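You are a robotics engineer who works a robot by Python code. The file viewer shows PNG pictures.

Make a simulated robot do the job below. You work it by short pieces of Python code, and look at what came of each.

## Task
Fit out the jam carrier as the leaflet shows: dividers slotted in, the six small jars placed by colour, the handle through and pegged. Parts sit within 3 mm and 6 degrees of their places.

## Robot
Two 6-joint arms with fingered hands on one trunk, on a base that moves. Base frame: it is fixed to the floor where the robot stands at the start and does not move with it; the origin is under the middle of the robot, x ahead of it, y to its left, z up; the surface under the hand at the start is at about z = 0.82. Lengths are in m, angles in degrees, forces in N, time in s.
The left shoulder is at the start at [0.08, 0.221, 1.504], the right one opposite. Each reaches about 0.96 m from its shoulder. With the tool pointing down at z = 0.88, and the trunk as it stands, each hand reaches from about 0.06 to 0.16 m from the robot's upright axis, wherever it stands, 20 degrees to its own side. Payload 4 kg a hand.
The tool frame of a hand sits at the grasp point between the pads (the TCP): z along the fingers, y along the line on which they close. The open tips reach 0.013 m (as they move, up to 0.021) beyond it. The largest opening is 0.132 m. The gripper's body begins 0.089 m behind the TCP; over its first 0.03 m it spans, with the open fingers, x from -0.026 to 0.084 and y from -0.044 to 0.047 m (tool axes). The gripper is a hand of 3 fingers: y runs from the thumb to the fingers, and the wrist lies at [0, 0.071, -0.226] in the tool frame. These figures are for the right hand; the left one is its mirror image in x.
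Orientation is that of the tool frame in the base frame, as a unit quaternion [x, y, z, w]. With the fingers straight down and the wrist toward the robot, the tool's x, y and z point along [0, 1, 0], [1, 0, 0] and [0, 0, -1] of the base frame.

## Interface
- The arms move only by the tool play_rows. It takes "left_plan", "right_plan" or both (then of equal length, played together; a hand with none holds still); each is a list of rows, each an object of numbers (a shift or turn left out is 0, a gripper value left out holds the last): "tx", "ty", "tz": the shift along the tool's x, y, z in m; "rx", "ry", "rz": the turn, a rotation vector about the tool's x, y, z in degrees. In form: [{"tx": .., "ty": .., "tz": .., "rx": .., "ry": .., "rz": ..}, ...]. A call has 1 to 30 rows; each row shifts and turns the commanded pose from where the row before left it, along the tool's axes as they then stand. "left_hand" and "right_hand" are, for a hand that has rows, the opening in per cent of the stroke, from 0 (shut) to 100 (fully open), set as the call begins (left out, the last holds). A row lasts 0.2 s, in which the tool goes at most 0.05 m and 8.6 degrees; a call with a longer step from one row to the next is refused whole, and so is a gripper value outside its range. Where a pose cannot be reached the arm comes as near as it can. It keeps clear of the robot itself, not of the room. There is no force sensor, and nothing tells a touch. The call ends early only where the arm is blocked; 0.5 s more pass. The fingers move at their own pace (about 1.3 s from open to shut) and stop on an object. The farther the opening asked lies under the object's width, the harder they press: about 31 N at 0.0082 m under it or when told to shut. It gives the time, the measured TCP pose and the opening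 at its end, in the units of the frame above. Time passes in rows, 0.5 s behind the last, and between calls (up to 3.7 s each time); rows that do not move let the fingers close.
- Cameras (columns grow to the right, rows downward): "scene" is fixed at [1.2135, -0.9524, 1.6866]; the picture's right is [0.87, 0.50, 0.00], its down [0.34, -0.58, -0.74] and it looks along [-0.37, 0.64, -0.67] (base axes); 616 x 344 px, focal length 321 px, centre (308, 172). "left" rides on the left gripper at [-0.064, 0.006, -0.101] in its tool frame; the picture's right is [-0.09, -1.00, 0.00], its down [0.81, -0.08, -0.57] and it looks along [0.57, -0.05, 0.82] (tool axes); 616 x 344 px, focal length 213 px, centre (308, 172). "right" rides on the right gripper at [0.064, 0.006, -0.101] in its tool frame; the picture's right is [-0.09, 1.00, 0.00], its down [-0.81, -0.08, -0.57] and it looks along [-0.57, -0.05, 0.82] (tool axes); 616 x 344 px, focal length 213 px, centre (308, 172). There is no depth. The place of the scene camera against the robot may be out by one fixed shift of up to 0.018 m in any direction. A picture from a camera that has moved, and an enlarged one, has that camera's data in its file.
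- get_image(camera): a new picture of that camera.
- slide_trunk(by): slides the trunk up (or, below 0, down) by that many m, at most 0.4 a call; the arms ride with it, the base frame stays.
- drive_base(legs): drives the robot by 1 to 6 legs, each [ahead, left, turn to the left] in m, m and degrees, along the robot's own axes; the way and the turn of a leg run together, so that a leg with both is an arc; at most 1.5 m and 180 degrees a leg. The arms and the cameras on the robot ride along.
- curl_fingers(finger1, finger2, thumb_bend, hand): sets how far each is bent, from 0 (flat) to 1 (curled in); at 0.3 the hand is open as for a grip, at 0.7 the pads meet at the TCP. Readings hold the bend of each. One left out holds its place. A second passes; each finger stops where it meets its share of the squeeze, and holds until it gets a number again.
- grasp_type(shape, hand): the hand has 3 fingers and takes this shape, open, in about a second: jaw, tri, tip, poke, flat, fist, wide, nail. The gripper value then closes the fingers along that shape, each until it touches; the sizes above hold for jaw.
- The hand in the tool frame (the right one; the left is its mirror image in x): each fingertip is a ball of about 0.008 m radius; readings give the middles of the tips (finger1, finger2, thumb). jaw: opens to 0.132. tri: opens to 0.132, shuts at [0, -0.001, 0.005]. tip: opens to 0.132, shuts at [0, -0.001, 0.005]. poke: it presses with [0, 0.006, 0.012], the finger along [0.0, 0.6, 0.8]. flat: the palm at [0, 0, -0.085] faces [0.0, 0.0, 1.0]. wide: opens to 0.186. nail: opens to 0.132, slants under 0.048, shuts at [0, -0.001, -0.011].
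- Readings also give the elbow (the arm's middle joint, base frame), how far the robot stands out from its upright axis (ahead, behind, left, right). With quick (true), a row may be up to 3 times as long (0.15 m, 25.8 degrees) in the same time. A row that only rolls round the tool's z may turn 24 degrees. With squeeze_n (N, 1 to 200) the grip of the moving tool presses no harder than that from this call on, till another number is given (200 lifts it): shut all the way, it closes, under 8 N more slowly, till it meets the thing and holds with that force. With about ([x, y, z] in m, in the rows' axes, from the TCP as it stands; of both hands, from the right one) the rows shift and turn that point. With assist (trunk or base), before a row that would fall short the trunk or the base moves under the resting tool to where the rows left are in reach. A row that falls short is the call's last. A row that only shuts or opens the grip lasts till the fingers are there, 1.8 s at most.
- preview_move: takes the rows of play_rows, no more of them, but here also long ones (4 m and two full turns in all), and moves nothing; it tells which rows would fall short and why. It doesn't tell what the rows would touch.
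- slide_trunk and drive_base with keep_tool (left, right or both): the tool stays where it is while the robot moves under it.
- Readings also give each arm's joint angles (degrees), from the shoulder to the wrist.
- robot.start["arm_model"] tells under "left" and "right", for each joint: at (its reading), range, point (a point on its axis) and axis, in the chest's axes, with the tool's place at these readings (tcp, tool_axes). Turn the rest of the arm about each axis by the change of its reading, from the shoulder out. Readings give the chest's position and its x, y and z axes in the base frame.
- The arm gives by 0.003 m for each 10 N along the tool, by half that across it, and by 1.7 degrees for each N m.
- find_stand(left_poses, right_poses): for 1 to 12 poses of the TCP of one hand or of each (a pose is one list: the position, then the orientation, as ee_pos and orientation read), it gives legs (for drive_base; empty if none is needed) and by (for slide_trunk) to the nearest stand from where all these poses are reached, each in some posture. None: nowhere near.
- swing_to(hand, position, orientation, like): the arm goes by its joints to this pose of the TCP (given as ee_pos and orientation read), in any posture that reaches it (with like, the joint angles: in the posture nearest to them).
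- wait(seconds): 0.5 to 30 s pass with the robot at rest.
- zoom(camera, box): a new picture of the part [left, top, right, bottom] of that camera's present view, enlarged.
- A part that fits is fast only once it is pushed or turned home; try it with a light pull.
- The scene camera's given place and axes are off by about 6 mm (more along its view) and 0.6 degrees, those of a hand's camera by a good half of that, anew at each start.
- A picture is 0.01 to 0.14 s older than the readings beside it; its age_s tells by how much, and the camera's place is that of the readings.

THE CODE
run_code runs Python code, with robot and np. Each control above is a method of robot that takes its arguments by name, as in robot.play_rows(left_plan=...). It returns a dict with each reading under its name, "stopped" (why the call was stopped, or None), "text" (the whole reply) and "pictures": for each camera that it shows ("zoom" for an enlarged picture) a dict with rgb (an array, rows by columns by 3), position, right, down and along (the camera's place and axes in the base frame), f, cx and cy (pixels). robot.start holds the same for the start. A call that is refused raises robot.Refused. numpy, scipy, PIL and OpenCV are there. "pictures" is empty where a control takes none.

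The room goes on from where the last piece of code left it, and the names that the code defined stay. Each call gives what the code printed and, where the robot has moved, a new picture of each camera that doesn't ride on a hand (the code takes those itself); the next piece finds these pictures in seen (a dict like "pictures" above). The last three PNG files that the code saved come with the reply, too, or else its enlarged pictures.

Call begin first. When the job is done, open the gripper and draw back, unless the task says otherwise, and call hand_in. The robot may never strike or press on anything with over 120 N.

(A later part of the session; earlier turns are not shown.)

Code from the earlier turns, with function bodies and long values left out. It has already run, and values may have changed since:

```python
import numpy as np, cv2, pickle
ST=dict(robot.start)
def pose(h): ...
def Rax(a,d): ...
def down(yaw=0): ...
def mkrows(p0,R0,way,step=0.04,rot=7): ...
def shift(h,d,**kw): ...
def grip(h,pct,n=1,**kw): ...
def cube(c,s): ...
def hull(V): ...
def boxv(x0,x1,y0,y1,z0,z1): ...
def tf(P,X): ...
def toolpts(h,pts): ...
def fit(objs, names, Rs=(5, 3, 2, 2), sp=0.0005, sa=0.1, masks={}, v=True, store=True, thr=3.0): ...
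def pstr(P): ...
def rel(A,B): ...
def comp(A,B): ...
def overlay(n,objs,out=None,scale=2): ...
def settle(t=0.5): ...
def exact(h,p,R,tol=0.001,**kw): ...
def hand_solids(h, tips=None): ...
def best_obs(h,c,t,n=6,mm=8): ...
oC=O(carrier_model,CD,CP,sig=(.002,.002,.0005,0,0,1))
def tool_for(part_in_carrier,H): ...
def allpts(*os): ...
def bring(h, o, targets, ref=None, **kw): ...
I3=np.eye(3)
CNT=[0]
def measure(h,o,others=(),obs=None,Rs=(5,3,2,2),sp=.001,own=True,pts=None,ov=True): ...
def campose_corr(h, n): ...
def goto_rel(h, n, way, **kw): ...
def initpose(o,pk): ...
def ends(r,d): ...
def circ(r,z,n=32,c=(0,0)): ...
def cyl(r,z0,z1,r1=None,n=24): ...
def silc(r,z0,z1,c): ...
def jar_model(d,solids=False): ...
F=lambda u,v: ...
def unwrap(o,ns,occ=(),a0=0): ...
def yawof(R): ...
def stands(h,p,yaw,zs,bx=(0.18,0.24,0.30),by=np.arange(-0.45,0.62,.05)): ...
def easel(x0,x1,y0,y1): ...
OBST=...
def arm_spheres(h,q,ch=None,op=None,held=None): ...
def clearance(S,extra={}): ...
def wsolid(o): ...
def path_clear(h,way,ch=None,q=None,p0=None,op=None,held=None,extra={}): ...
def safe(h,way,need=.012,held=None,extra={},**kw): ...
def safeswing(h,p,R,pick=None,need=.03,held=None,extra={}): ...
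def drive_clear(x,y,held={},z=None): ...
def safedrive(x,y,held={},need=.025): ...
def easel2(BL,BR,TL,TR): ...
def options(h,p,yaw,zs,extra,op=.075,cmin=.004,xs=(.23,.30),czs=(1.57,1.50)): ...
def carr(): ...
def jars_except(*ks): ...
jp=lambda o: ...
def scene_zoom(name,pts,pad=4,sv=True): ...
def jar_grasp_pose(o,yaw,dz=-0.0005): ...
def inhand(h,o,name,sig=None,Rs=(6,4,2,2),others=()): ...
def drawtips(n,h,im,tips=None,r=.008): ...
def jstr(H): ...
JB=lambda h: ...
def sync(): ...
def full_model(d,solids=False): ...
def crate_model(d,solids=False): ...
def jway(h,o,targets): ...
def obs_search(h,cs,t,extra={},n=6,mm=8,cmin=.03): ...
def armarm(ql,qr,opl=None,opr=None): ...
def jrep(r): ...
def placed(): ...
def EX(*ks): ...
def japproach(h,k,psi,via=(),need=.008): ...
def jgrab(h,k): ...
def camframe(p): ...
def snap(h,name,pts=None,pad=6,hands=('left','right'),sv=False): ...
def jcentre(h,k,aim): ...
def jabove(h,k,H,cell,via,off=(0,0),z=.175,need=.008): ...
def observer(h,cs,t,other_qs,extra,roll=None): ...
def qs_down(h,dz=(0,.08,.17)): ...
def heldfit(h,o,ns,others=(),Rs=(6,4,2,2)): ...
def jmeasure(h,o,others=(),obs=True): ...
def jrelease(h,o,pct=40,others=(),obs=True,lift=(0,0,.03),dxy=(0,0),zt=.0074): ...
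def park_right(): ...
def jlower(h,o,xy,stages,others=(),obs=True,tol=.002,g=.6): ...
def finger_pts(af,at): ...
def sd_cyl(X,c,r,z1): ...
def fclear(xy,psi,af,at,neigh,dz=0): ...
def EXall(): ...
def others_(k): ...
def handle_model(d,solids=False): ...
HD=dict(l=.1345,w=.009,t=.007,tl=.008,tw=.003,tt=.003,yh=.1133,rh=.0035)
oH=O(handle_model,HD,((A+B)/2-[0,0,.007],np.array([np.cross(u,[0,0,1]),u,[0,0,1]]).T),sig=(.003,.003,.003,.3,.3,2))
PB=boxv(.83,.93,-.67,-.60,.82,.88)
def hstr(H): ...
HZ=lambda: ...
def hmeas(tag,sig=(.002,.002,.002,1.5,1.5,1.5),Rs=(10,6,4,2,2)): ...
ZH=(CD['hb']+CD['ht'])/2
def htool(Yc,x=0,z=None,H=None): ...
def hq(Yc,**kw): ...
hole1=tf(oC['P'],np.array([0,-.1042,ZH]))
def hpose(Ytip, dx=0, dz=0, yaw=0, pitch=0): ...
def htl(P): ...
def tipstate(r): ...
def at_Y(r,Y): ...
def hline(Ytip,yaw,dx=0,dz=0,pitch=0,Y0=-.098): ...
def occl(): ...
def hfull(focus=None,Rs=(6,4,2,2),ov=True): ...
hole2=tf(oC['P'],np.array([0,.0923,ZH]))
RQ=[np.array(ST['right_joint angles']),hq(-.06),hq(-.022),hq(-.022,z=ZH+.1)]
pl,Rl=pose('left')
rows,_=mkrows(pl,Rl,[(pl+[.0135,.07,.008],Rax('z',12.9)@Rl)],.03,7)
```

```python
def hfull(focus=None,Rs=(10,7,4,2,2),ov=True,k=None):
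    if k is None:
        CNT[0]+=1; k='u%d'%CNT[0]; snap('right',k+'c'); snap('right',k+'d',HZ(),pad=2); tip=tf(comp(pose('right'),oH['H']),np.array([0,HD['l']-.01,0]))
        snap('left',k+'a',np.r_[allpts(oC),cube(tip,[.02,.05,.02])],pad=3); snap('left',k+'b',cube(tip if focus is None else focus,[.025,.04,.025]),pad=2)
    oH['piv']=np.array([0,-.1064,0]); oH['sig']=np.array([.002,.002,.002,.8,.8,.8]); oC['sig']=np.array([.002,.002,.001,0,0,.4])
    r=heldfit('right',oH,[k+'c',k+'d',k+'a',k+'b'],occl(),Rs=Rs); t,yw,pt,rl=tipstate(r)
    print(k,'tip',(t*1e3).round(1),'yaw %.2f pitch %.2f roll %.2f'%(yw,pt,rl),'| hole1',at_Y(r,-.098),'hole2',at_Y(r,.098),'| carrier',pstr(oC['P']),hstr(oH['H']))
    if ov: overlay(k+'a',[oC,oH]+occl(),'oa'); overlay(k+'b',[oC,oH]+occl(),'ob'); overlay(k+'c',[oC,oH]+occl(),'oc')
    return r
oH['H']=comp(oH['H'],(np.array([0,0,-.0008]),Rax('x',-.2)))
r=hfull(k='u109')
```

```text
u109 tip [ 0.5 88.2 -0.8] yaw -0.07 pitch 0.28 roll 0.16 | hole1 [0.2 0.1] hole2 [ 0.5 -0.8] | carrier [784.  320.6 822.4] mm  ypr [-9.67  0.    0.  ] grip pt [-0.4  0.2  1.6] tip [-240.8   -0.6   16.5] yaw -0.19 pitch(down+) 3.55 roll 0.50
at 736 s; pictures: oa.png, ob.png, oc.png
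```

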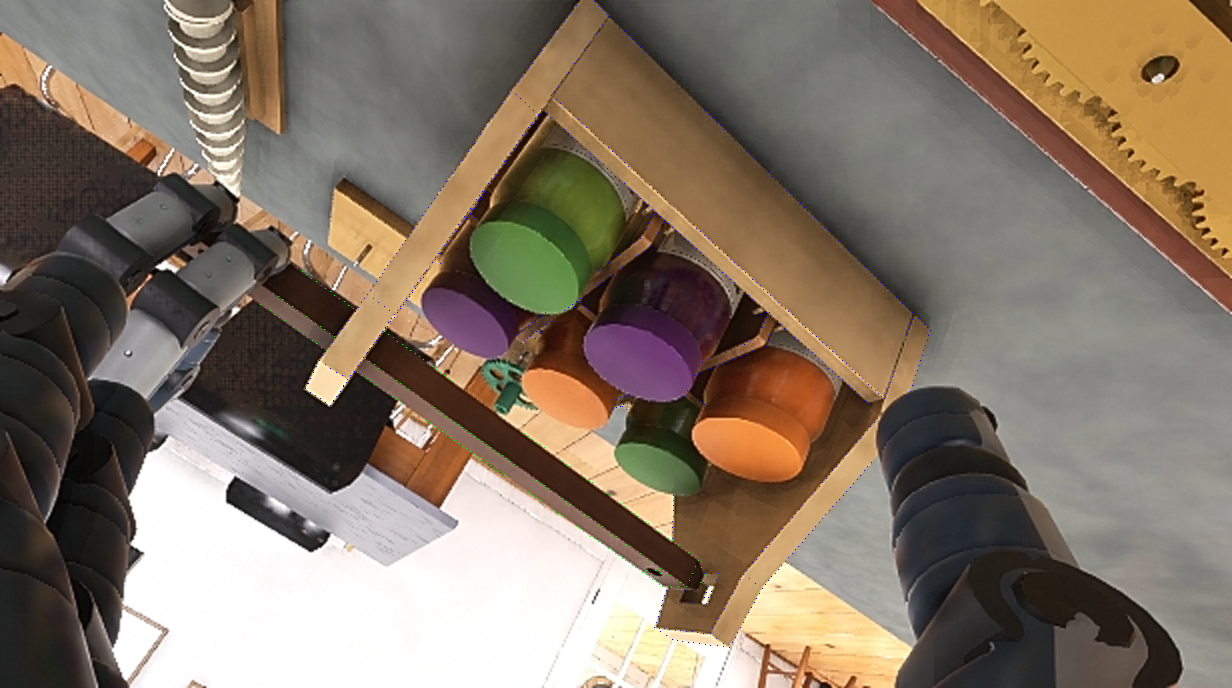

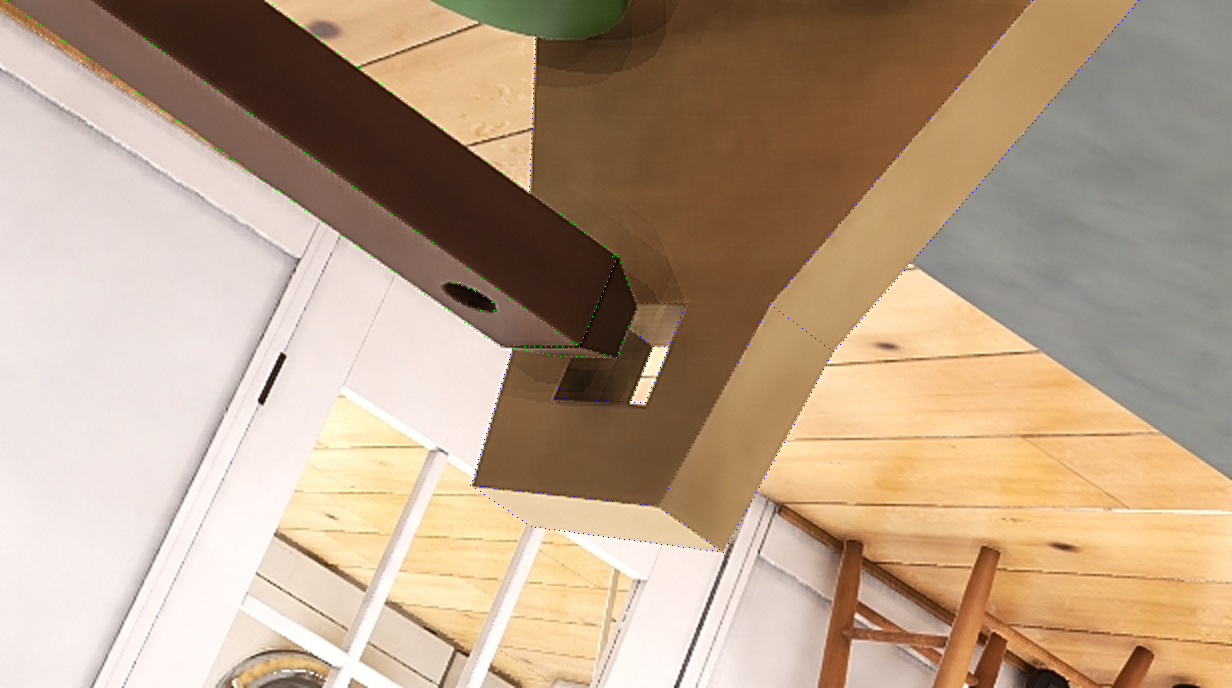

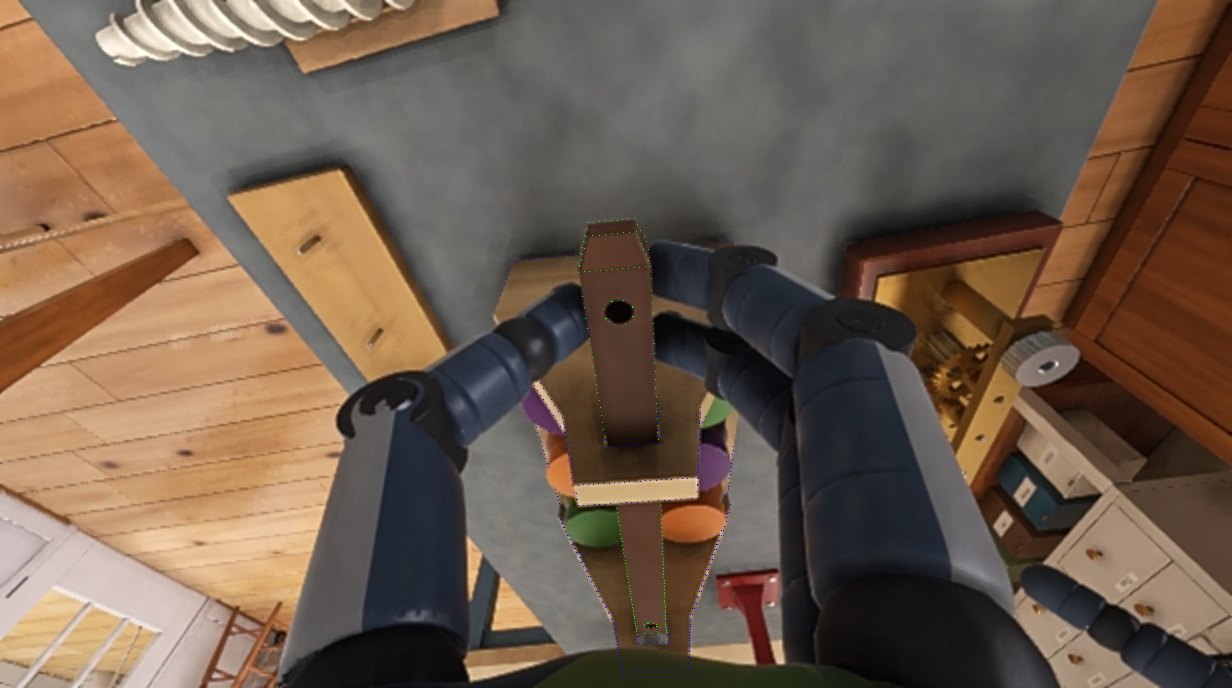

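```python
bring('right',oH,[hline(.098,0,dz=-.0001),hline(.110,0,dz=-.0003)],step=.003,rot=.3)
r=hfull(focus=hole2)
```

```text
right reading-aim mm [0.1 0.2 0. ] deg [ 0.3  0.1 -0.1] open 0.014 q [ -48.   28.    0.   57.  -35.  -63. -110.] t 738.4
u110 tip [ -0.4 110.1   0.2] yaw -0.02 pitch -0.26 roll 0.21 | hole1 [-0.5 -0.7] hole2 [-0.5  0.2] | carrier [783.8 320.  822.6] mm  ypr [-9.7  0.   0. ] grip pt [-0.5  0.2  1.7] tip [-240.8   -0.5   16.5] yaw -0.17 pitch(down+) 3.53 roll 0.49
at 738 s; pictures: scene, oa.png, ob.png, oc.png
```

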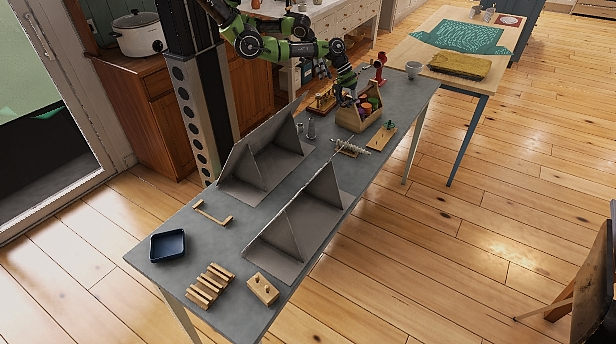

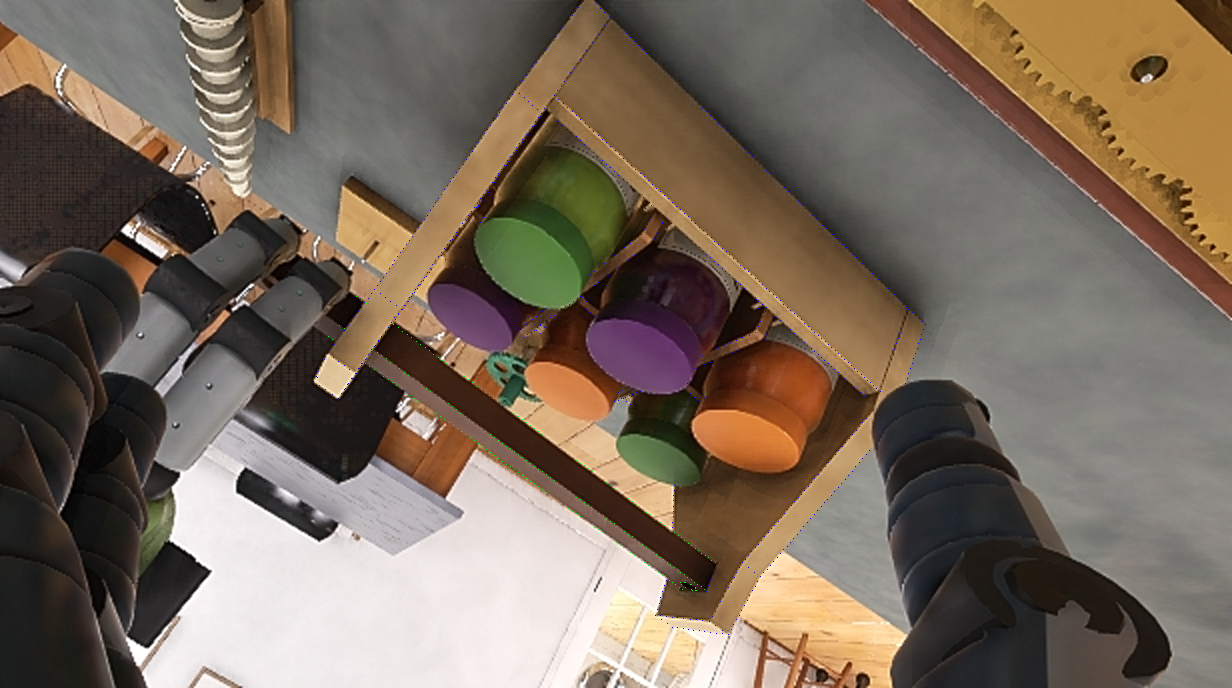

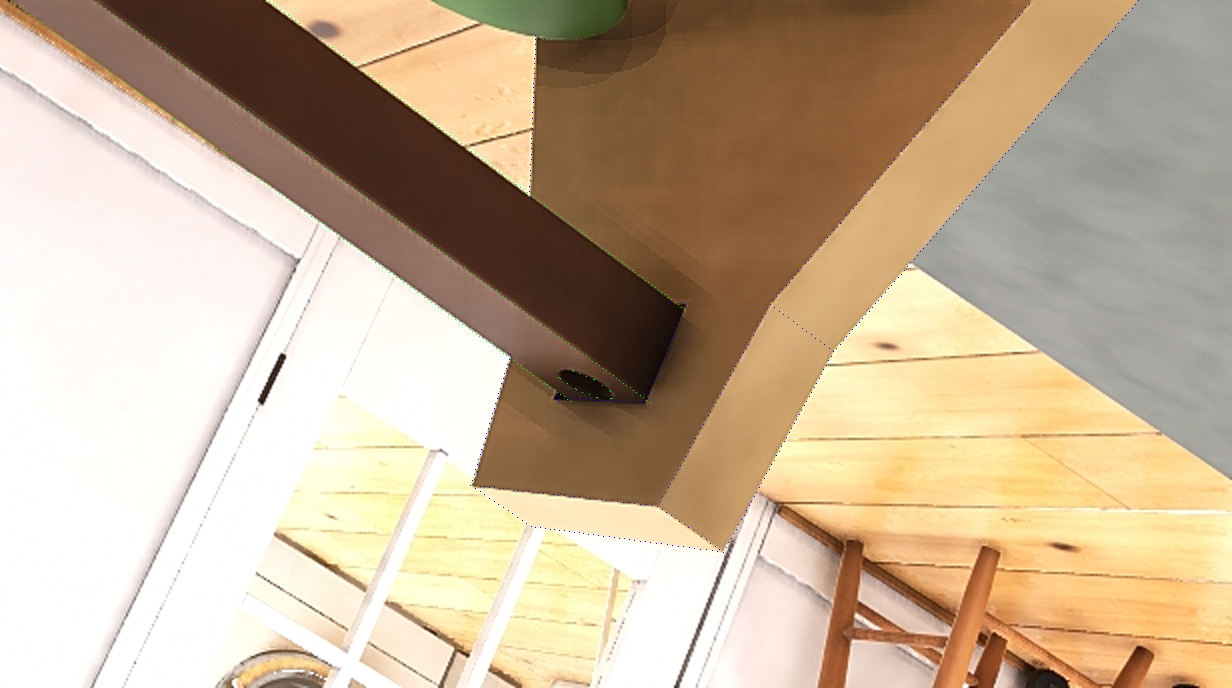

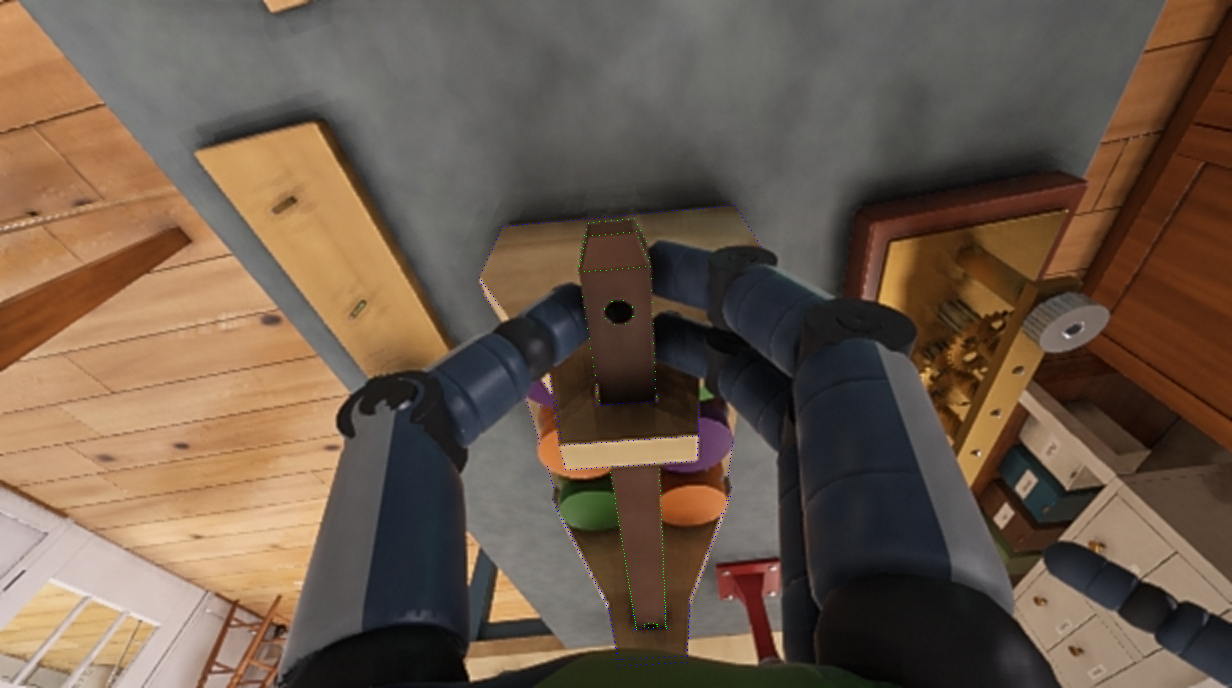

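```python
Rc=oC['P'][1]
grip('right',28); settle()
oH.pop('H'); oH['P']=comp(oC['P'],(np.array([0,-.0243,ZH-.0007]),I3)); oH['piv']=np.zeros(3)
shift('right',Rc@np.array([0,-.056,.002]),step=.008); settle()
grip('right',0,squeeze_n=5); settle(); print(ST['right_fingertips'])
def sfit(k=None,focus=None,Rs=(8,5,3,2,2),objs=(),ov=True,zr=None):
    if k is None:
        CNT[0]+=1; k='u%d'%CNT[0]; snap('right',k+'c'); snap('right',k+'d',toolpts('right',boxv(-.06,.03,-.035,.035,-.005,.03)) if zr is None else zr,pad=2)
        snap('left',k+'a',allpts(oC,oH),pad=3); snap('left',k+'b',cube(hole1 if focus is None else focus,[.025,.05,.025]),pad=2)
    oH['sig']=np.array([.001,.004,.0005,.1,.3,.2]); oC['sig']=np.array([.002,.002,.001,0,0,.4])
    fit([oC,oH]+list(objs)+occl(),[k+c for c in 'cdab'],sp=.001,sa=.12,Rs=Rs,v=False); r=rel(oC['P'],oH['P'])
    T=rel(oC['P'],campose_corr('right',k+'c'))
    print(k,'handle',pstr((r[0]-[0,0,ZH],r[1])),'| carrier',pstr(oC['P']),'| tips in carrier',(tf(T,np.array(ST['right_fingertips']))*1e3-[0,0,ZH*1e3]).round(1).tolist())
    if ov: overlay(k+'b',[oC,oH]+list(objs)+occl(),'ob'); overlay(k+'d',[oC,oH]+list(objs)+occl(),'oc')
    return r,T,k
hole1=tf(oC['P'],np.array([0,-.1042,ZH]))
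r,T,k=sfit(focus=hole1-Rc[:,1]*.03)
```

```text
right open 0.0378 bend [0.59, 0.59, 0.58] tips [[0.0116, 0.0253, 0.0055], [-0.0121, 0.0263, 0.0052], [0.0001, -0.0266, 0.0032]] None
right at [0.754  0.1352 0.9677] err mm [ 1.1 -1.  -0.7] deg [0. 0. 0.] open 0.0382 q [ -44.   19.    0.   71.  -32.  -66. -117.] t 742.2
right open 0.0001 bend [0.71, 0.71, 0.7] tips [[0.0117, 0.0065, 0.0035], [-0.0117, 0.0044, 0.0046], [-0.001, -0.0054, 0.0025]] None
[[0.012, 0.006, 0.0033], [-0.0117, 0.0044, 0.0046], [0.0003, -0.004, 0.0027]]
u111 handle [ -0.3 -24.1  -0.7] mm  ypr [0.03 0.28 0.07] | carrier [784.2 320.6 822.7] mm  ypr [-9.72  0.    0.  ] | tips in carrier [[-5.1, -199.6, -0.6], [-3.5, -175.8, -0.3], [4.9, -187.9, 0.6]]
at 746 s; pictures: scene, ob.png, oc.png
```

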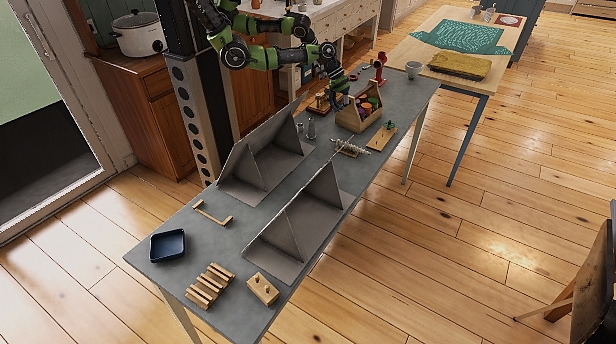

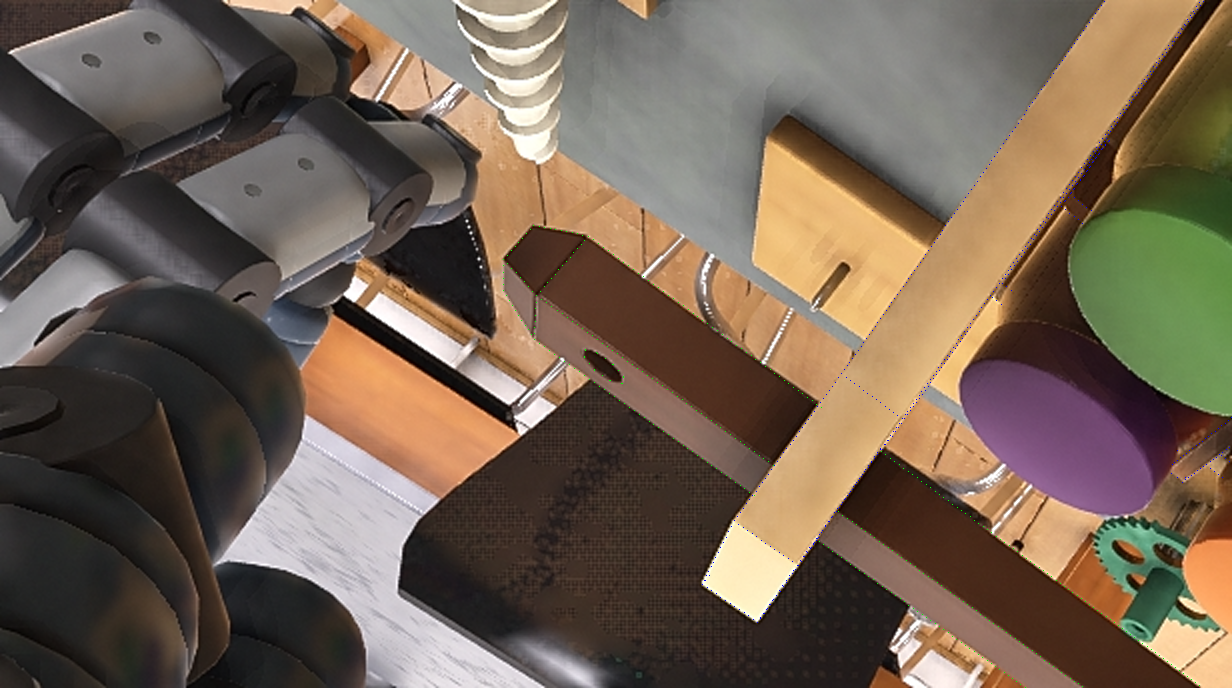

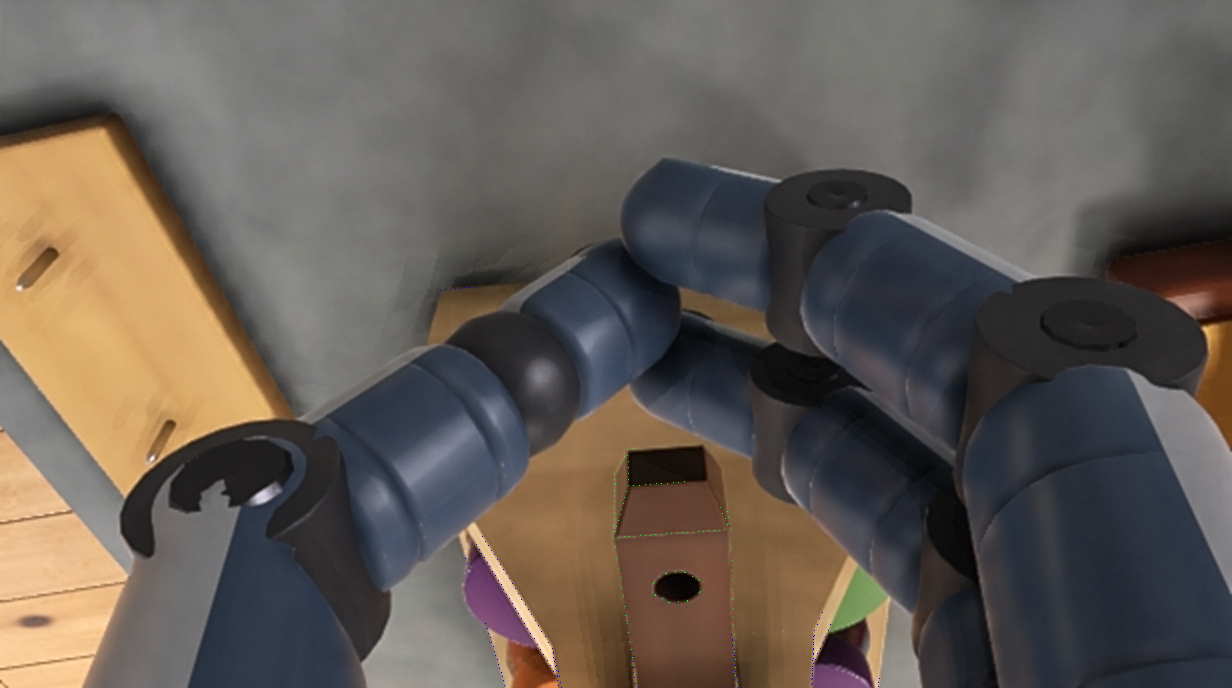

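```python
shift('right',Rc@np.array([.0025,.004,-.0003]),step=.004,v=False); shift('right',Rc@np.array([0,.026,0]),step=.003); settle()
oH['P']=comp(oC['P'],(r[0]+[0,.0207,0],I3))
r,T,k=sfit(focus=hole1-Rc[:,1]*.015)
```

```text
right at [0.7606 0.1658 0.9679] err mm [-0.7  0.5 -1.1] deg [0. 0. 0.] open 0.0001 q [ -46.   24.    0.   64.  -34.  -64. -114.] t 748.4
u112 handle [-0.4 -3.9 -0.6] mm  ypr [-0.14  0.23  0.08] | carrier [784.2 320.5 822.6] mm  ypr [-9.69  0.    0.  ] | tips in carrier [[-3.8, -169.3, -1.6], [-2.2, -145.5, -1.4], [6.2, -157.6, -0.4]]
at 749 s; pictures: scene, ob.png, oc.png
```

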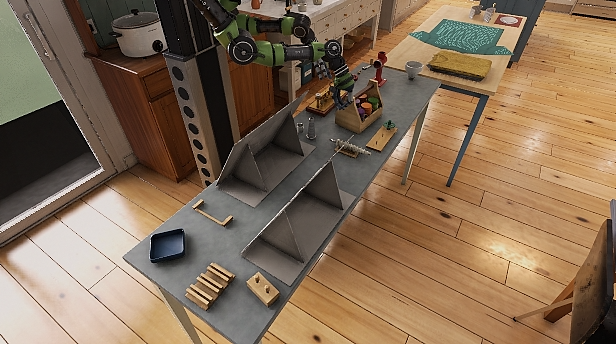

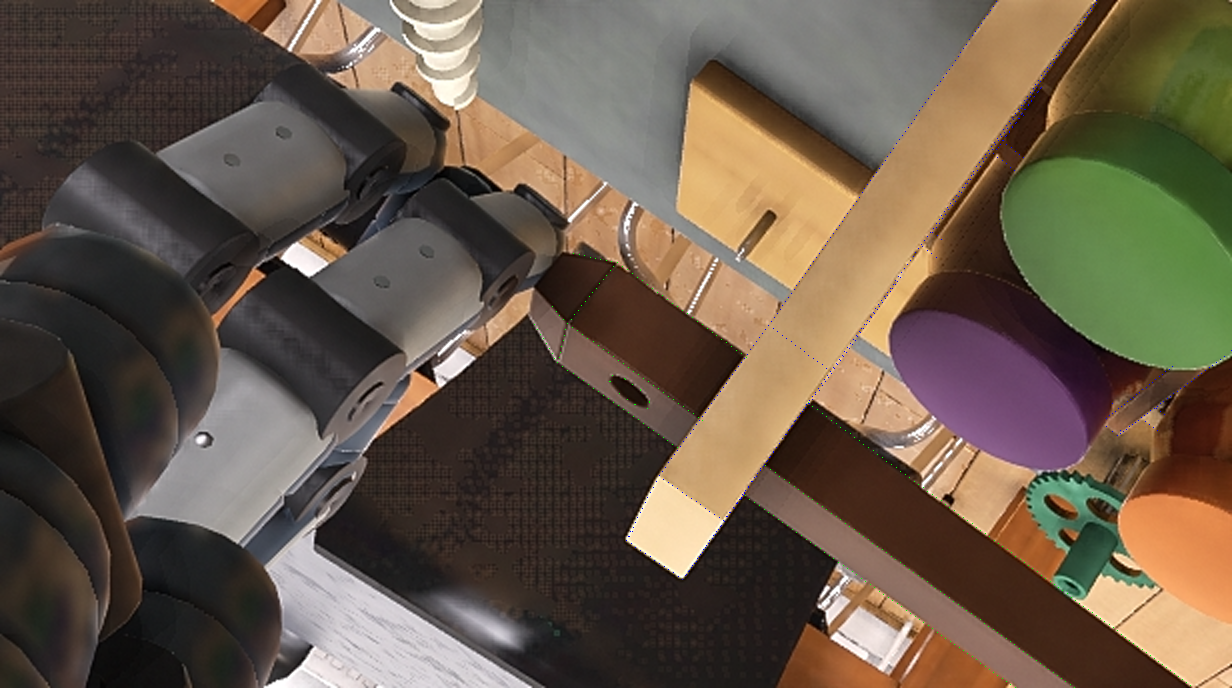

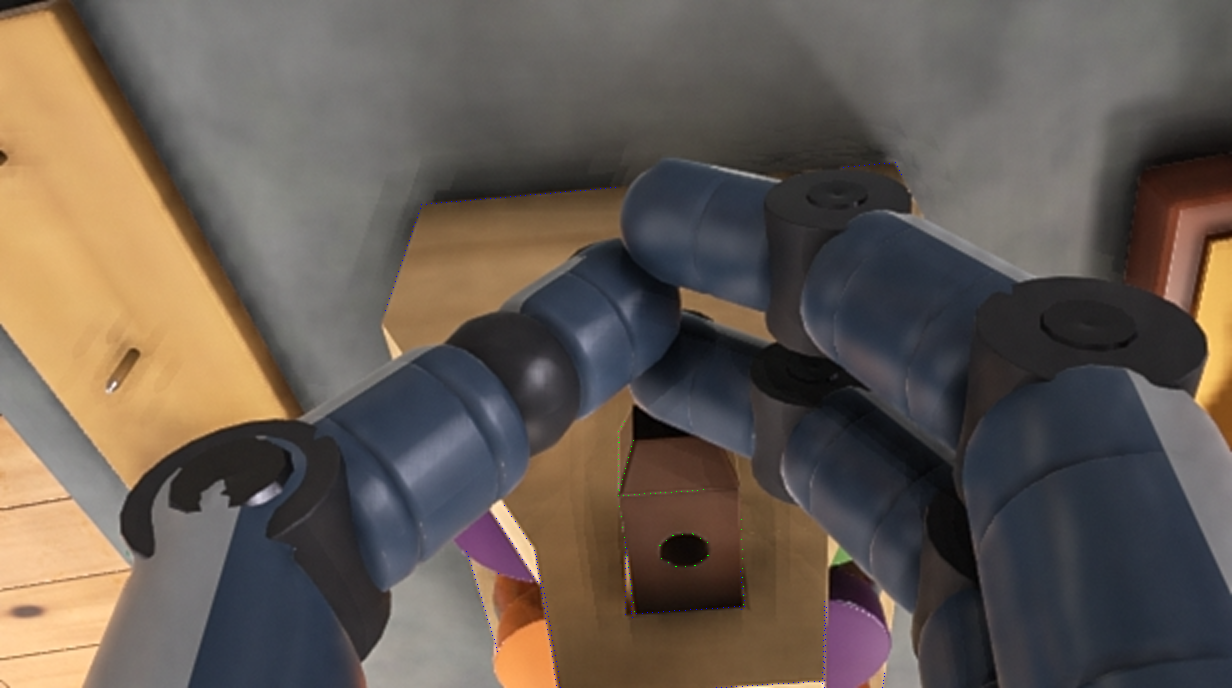

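```python
shift('right',Rc@np.array([0,.0036,0]),step=.001); settle()
oH['P']=comp(oC['P'],(r[0]+[0,.0036,0],I3))
r,T,k=sfit(focus=hole1-Rc[:,1]*.015)
```

```text
right at [0.7615 0.1682 0.9673] err mm [ 0.4 -1.2 -0.8] deg [0. 0. 0.] open 0.0001 q [ -46.   24.    0.   63.  -34.  -64. -113.] t 750.0
u113 handle [ 0.2 -0.8 -0.6] mm  ypr [0.07 0.2  0.07] | carrier [783.7 320.6 822.5] mm  ypr [-9.7  0.   0. ] | tips in carrier [[-2.6, -166.1, -1.6], [-1.0, -142.3, -1.3], [7.4, -154.4, -0.3]]
at 750 s; pictures: scene, ob.png, oc.png
```

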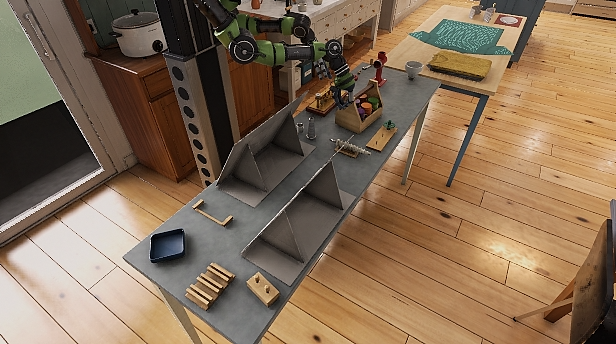

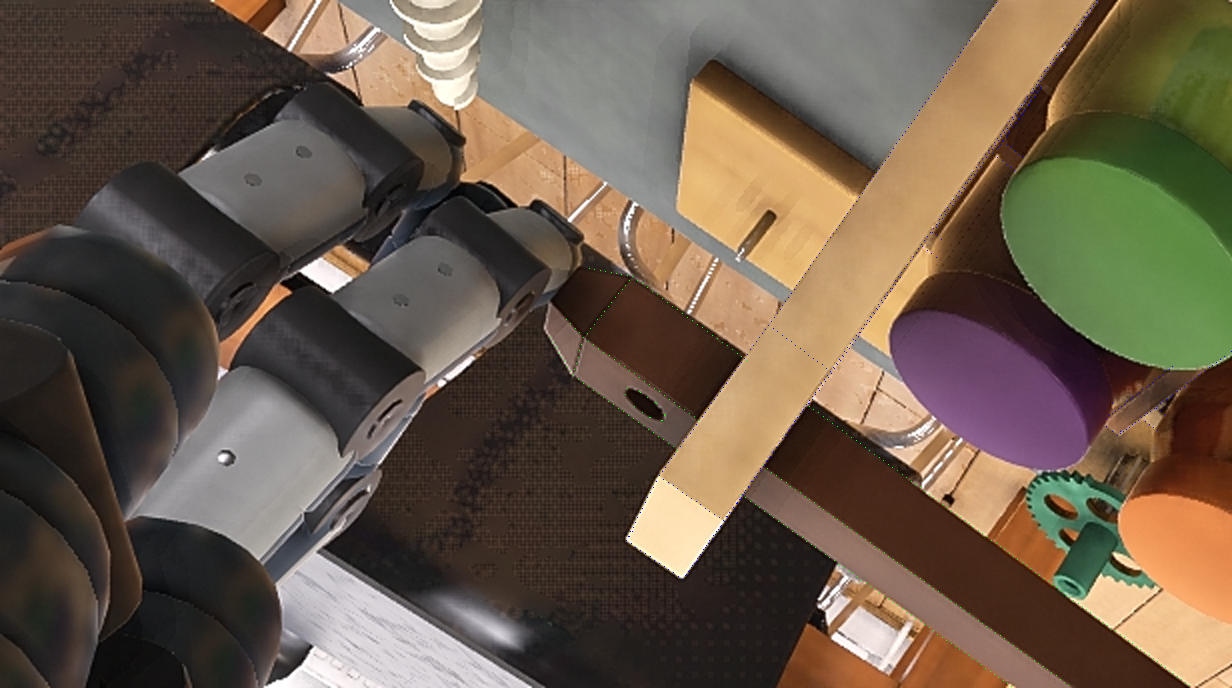

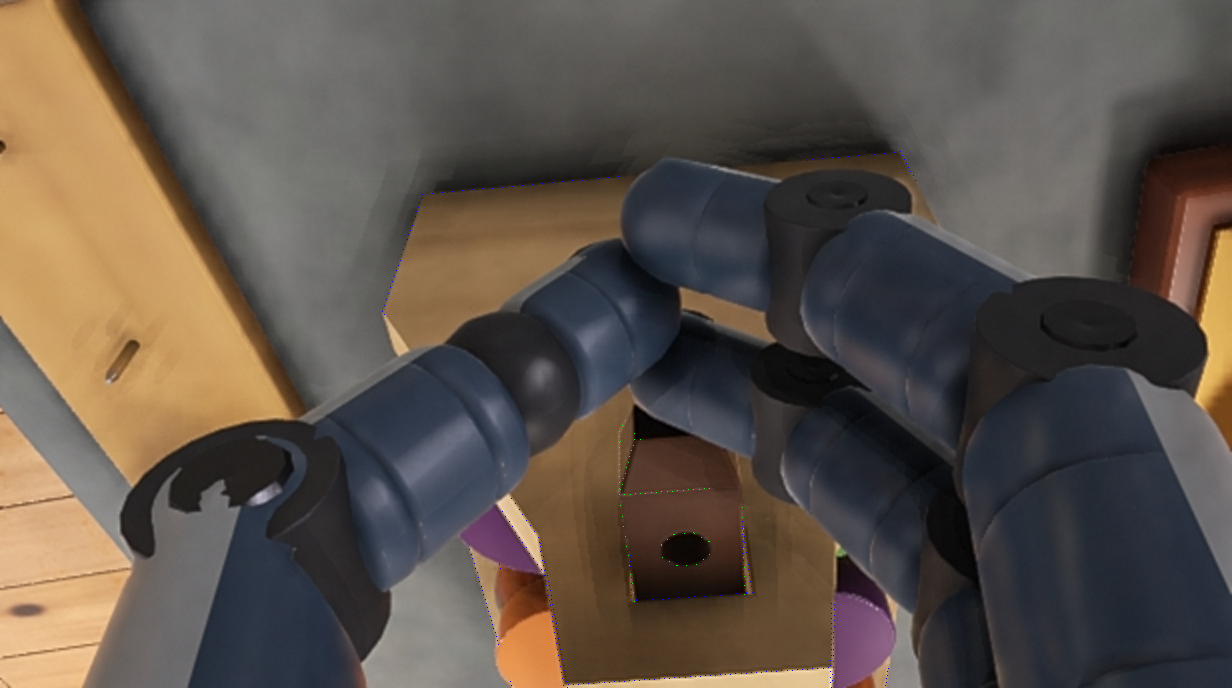

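```python
shift('right',Rc@np.array([0,.0007,0]),step=.001,v=False); settle()
shift('right',Rc@np.array([0,-.015,0.002]),step=.005,v=False)
p,R=pose('right'); safe('right',[(p+[0,0,.09],R)],need=.005,step=.02,grip=100,squeeze_n=20); settle()
oH['P']=comp(oC['P'],(np.array([0,0,ZH-.0007]),I3))
pl,Rl=pose('left'); safe('left',[(pl+[.03,.06,.10],Rl),([.72,.42,1.21],down(200))],extra=EX(),need=.02)
Lr=obs_search('right',[tf(oC['P'],np.array([x,y,z])) for x,y,z in((-.02,-.03,.40),(-.03,-.06,.38),(0,-.05,.40),(-.04,0,.40))],tf(oC['P'],np.array([0,0,.14])),EX(),n=8)
print([armarm(o[4],np.array(ST['left_joint angles']),opr=.132) for o in Lr[:8]])
```

```text
clear (0.045, 'near easel') margin 38
right at [0.7592 0.1554 1.0597] err mm [-0.9  0.4  1.1] deg [0. 0. 0.] open 0.1314 q [ -46.   22.    0.   82.  -30.  -78. -123.] t 754.2
clear (0.073, 'gearbar') margin -14
Traceback (most recent call last):
  File "code152", line 5, in <module>
    pl,Rl=pose('left'); safe('left',[(pl+[.03,.06,.10],Rl),([.72,.42,1.21],down(200))],extra=EX(),need=.02)
                        ~~~~^^^^^^^^^^^^^^^^^^^^^^^^^^^^^^^^^^^^^^^^^^^^^^^^^^^^^^^^^^^^^^^^^^^^^^^^^^^^^^^
RuntimeError: unsafe path
at 755 s; pictures: scene
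```

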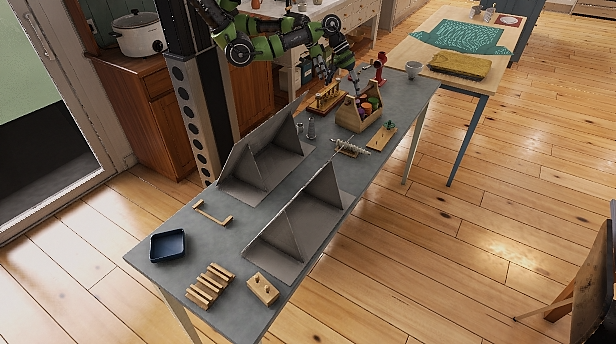

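```python
r,T,k=sfit(focus=hole1-Rc[:,1]*.015,zr=allpts(oH)); HREL=r
x0,y0,_=ST['robot x, y, heading']; p,R=pose('right')
safe('right',[(p+[0,0,.12],R),([x0+.48,y0-.28,1.21],down(130))],extra=EX(),need=.02)
pl,Rl=pose('left'); safe('left',[([.65,.26,1.13],Rl),([x0+.48,y0+.26,1.21],down(222))],extra=EX(),need=.02)
safedrive(.25,-.40)
```

```text
u114 handle [-0.1  0.3 -0.5] mm  ypr [0.15 0.11 0.05] | carrier [784.1 320.9 822.3] mm  ypr [-9.68  0.    0.  ] | tips in carrier [[-72.0, -180.0, 90.7], [-71.6, -155.5, 92.5], [76.8, -168.2, 90.7]]
clear (0.076, 'near easel') margin 9
right at [ 0.7273 -0.2857  1.2098] err mm [ 1.6 -1.7 -0.2] deg [-0.   0.1  0.2] open 0.1314 q [   2.    8.    0.  129.  -30. -106. -148.] t 758.7
clear (0.076, 'gearbar') margin 7
left at [0.7257 0.2554 1.2086] err mm [ 0.  -0.6 -1.4] deg [ 0.2 -0.2 -0.2] open 0.1319 q [  -3.    8.    0.  130.  -28. -104. -151.] t 762.8
drive clear [(0.091, 'near easel'), (0.104, 'near easel')]
base [0.2496, -0.3971, 0.5] None t 765.6
at 766 s; pictures: scene, ob.png, oc.png
```

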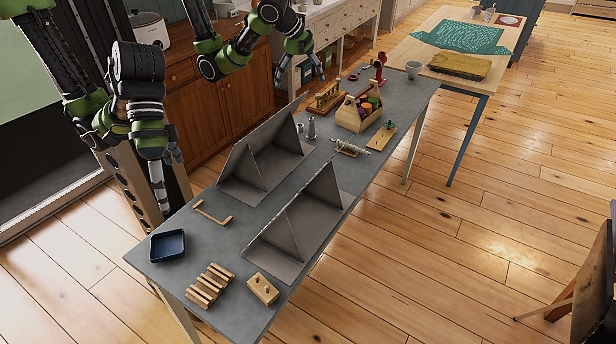

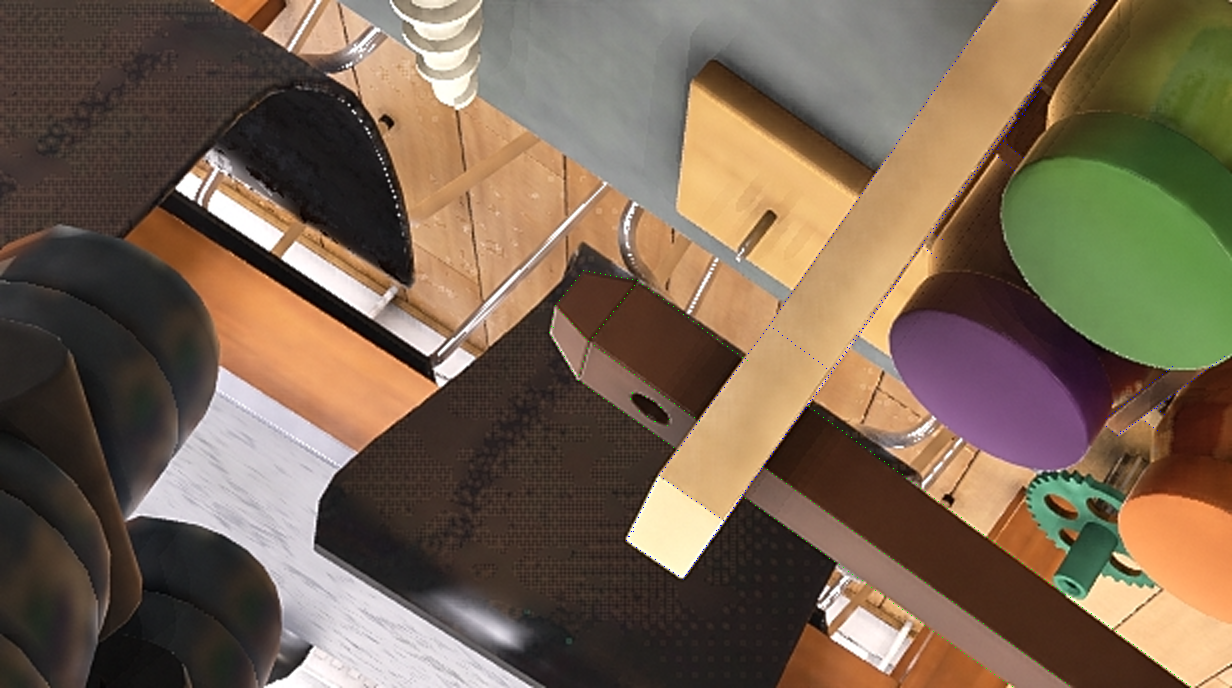

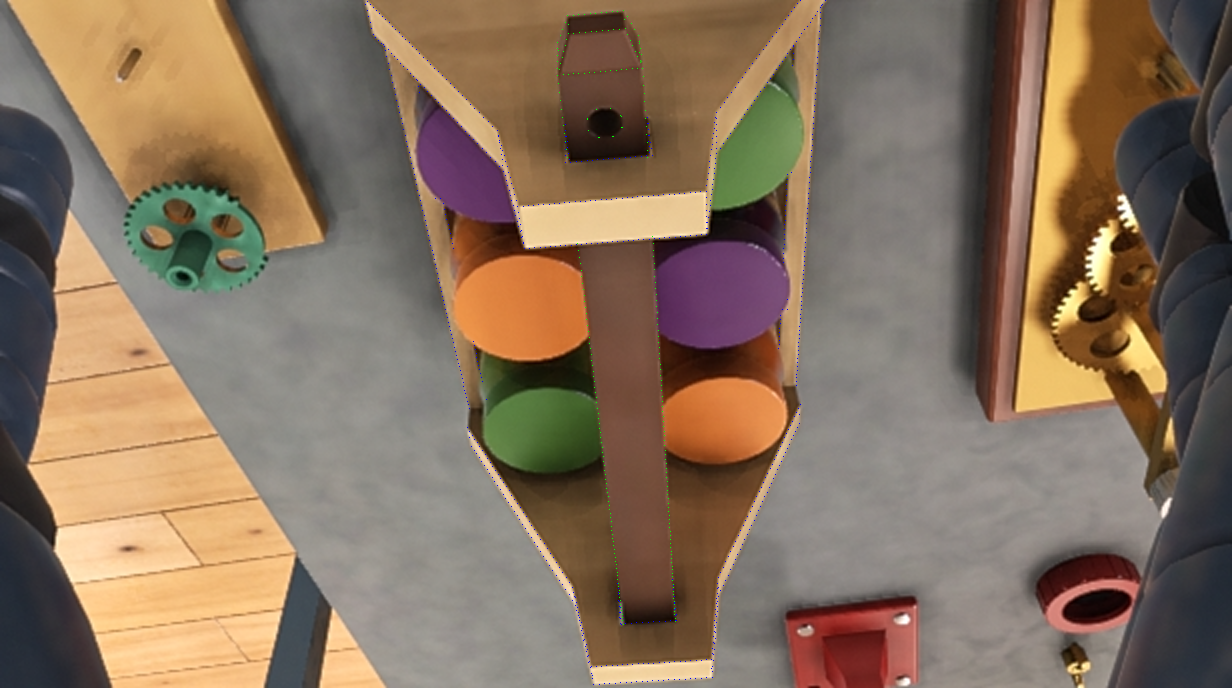

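```python
Lp=obs_search('right',[(.76,-.74,1.0),(.88,-.80,1.0),(.72,-.68,.99),(.84,-.72,1.07),(.80,-.82,.95),(.70,-.74,.95)],np.array([.88,-.635,.85]),{'rack':hull(boxv(.70,.83,-.76,-.63,.82,.86))},n=0,cmin=.025)
for i,o in enumerate(Lp):
    if o[4][5]<-15 and o[4][6]<0: print(i,o[6],o[0],o[1],o[2].round(3),np.round(o[4]),o[5])
```

```text
0 (0.76, -0.74, 1.0) 42 0 [ 0.823 -0.685  0.914] [   8.    5.    0.   79.  -22.  -46. -130.] (0.036, 'far easel')
1 (0.76, -0.74, 1.0) 48 15 [ 0.822 -0.684  0.914] [  10.   10.    0.   75.  -17.  -57. -124.] (0.028, 'rack')
3 (0.84, -0.72, 1.07) 13 -150 [ 0.864 -0.675  0.962] [  29.   30.    0.   33.   59. -102.   -7.] (0.027, 'far easel')
at 766 s; pictures: none, as the robot has not moved
```

```python
OBST['rack']=hull(boxv(.70,.83,-.76,-.63,.82,.86))
safe('right',[([.86,-.72,1.10],down(165))],need=.03); settle()
snap('right','pg0',PB,pad=2,sv=True)
safe('right',[([.87,-.69,.96],down(170))],need=.02,grip=45,step=.03); settle()
snap('right','pg1',PB,pad=2,sv=True)
o=Lp[0]; p,R=pose('right')
safe('right',[(o[2]+[0,-.01,.03],o[3])],need=.02,grip=100,step=.02); settle()
snap('right','pg2',PB,pad=2,sv=True)
```

```text
clear (0.088, 'far easel') margin -4
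Traceback (most recent call last):
  File "code155", line 2, in <module>
    safe('right',[([.86,-.72,1.10],down(165))],need=.03); settle()
    ~~~~^^^^^^^^^^^^^^^^^^^^^^^^^^^^^^^^^^^^^^^^^^^^^^^^
RuntimeError: unsafe path
at 766 s; pictures: none, as the robot has not moved
```

```python
safe('right',[([.85,-.72,1.10],down(145))],need=.03); settle()
snap('right','pg0',PB,pad=2,sv=True)
safe('right',[([.86,-.70,.95],down(150))],need=.02,grip=60,step=.03); settle()
snap('right','pg1',PB,pad=2,sv=True)
o=Lp[0]; p,R=pose('right')
safe('right',[(o[2]+[0,-.01,.02],o[3])],need=.02,grip=100,step=.02); settle()
snap('right','pg2',PB,pad=2,sv=True)
```

```text
clear (0.092, 'far easel') margin 12
right at [ 0.8519 -0.7226  1.1002] err mm [ 1.9 -2.6  0.2] deg [0.5 0.4 0. ] open 0.1314 q [   9.   15.    0.   99.  -17.  -78. -155.] t 767.2
clear (0.059, 'far easel') margin 18
right at [ 0.8588 -0.6995  0.9501] err mm [-1.2  0.5  0.1] deg [-0.4 -0.1 -0.3] open 0.0791 q [   6.   13.    0.   76.  -20.  -53. -148.] t 769.3
clear (0.057, 'rack') margin 29
right at [ 0.8221 -0.6962  0.9342] err mm [-0.7 -1.   0.2] deg [ 0.1 -0.4  0. ] open 0.1312 q [   9.    4.    0.   84.  -19.  -49. -133.] t 770.9
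at 771 s; pictures: scene, pg0.png, pg1.png, pg2.png
```

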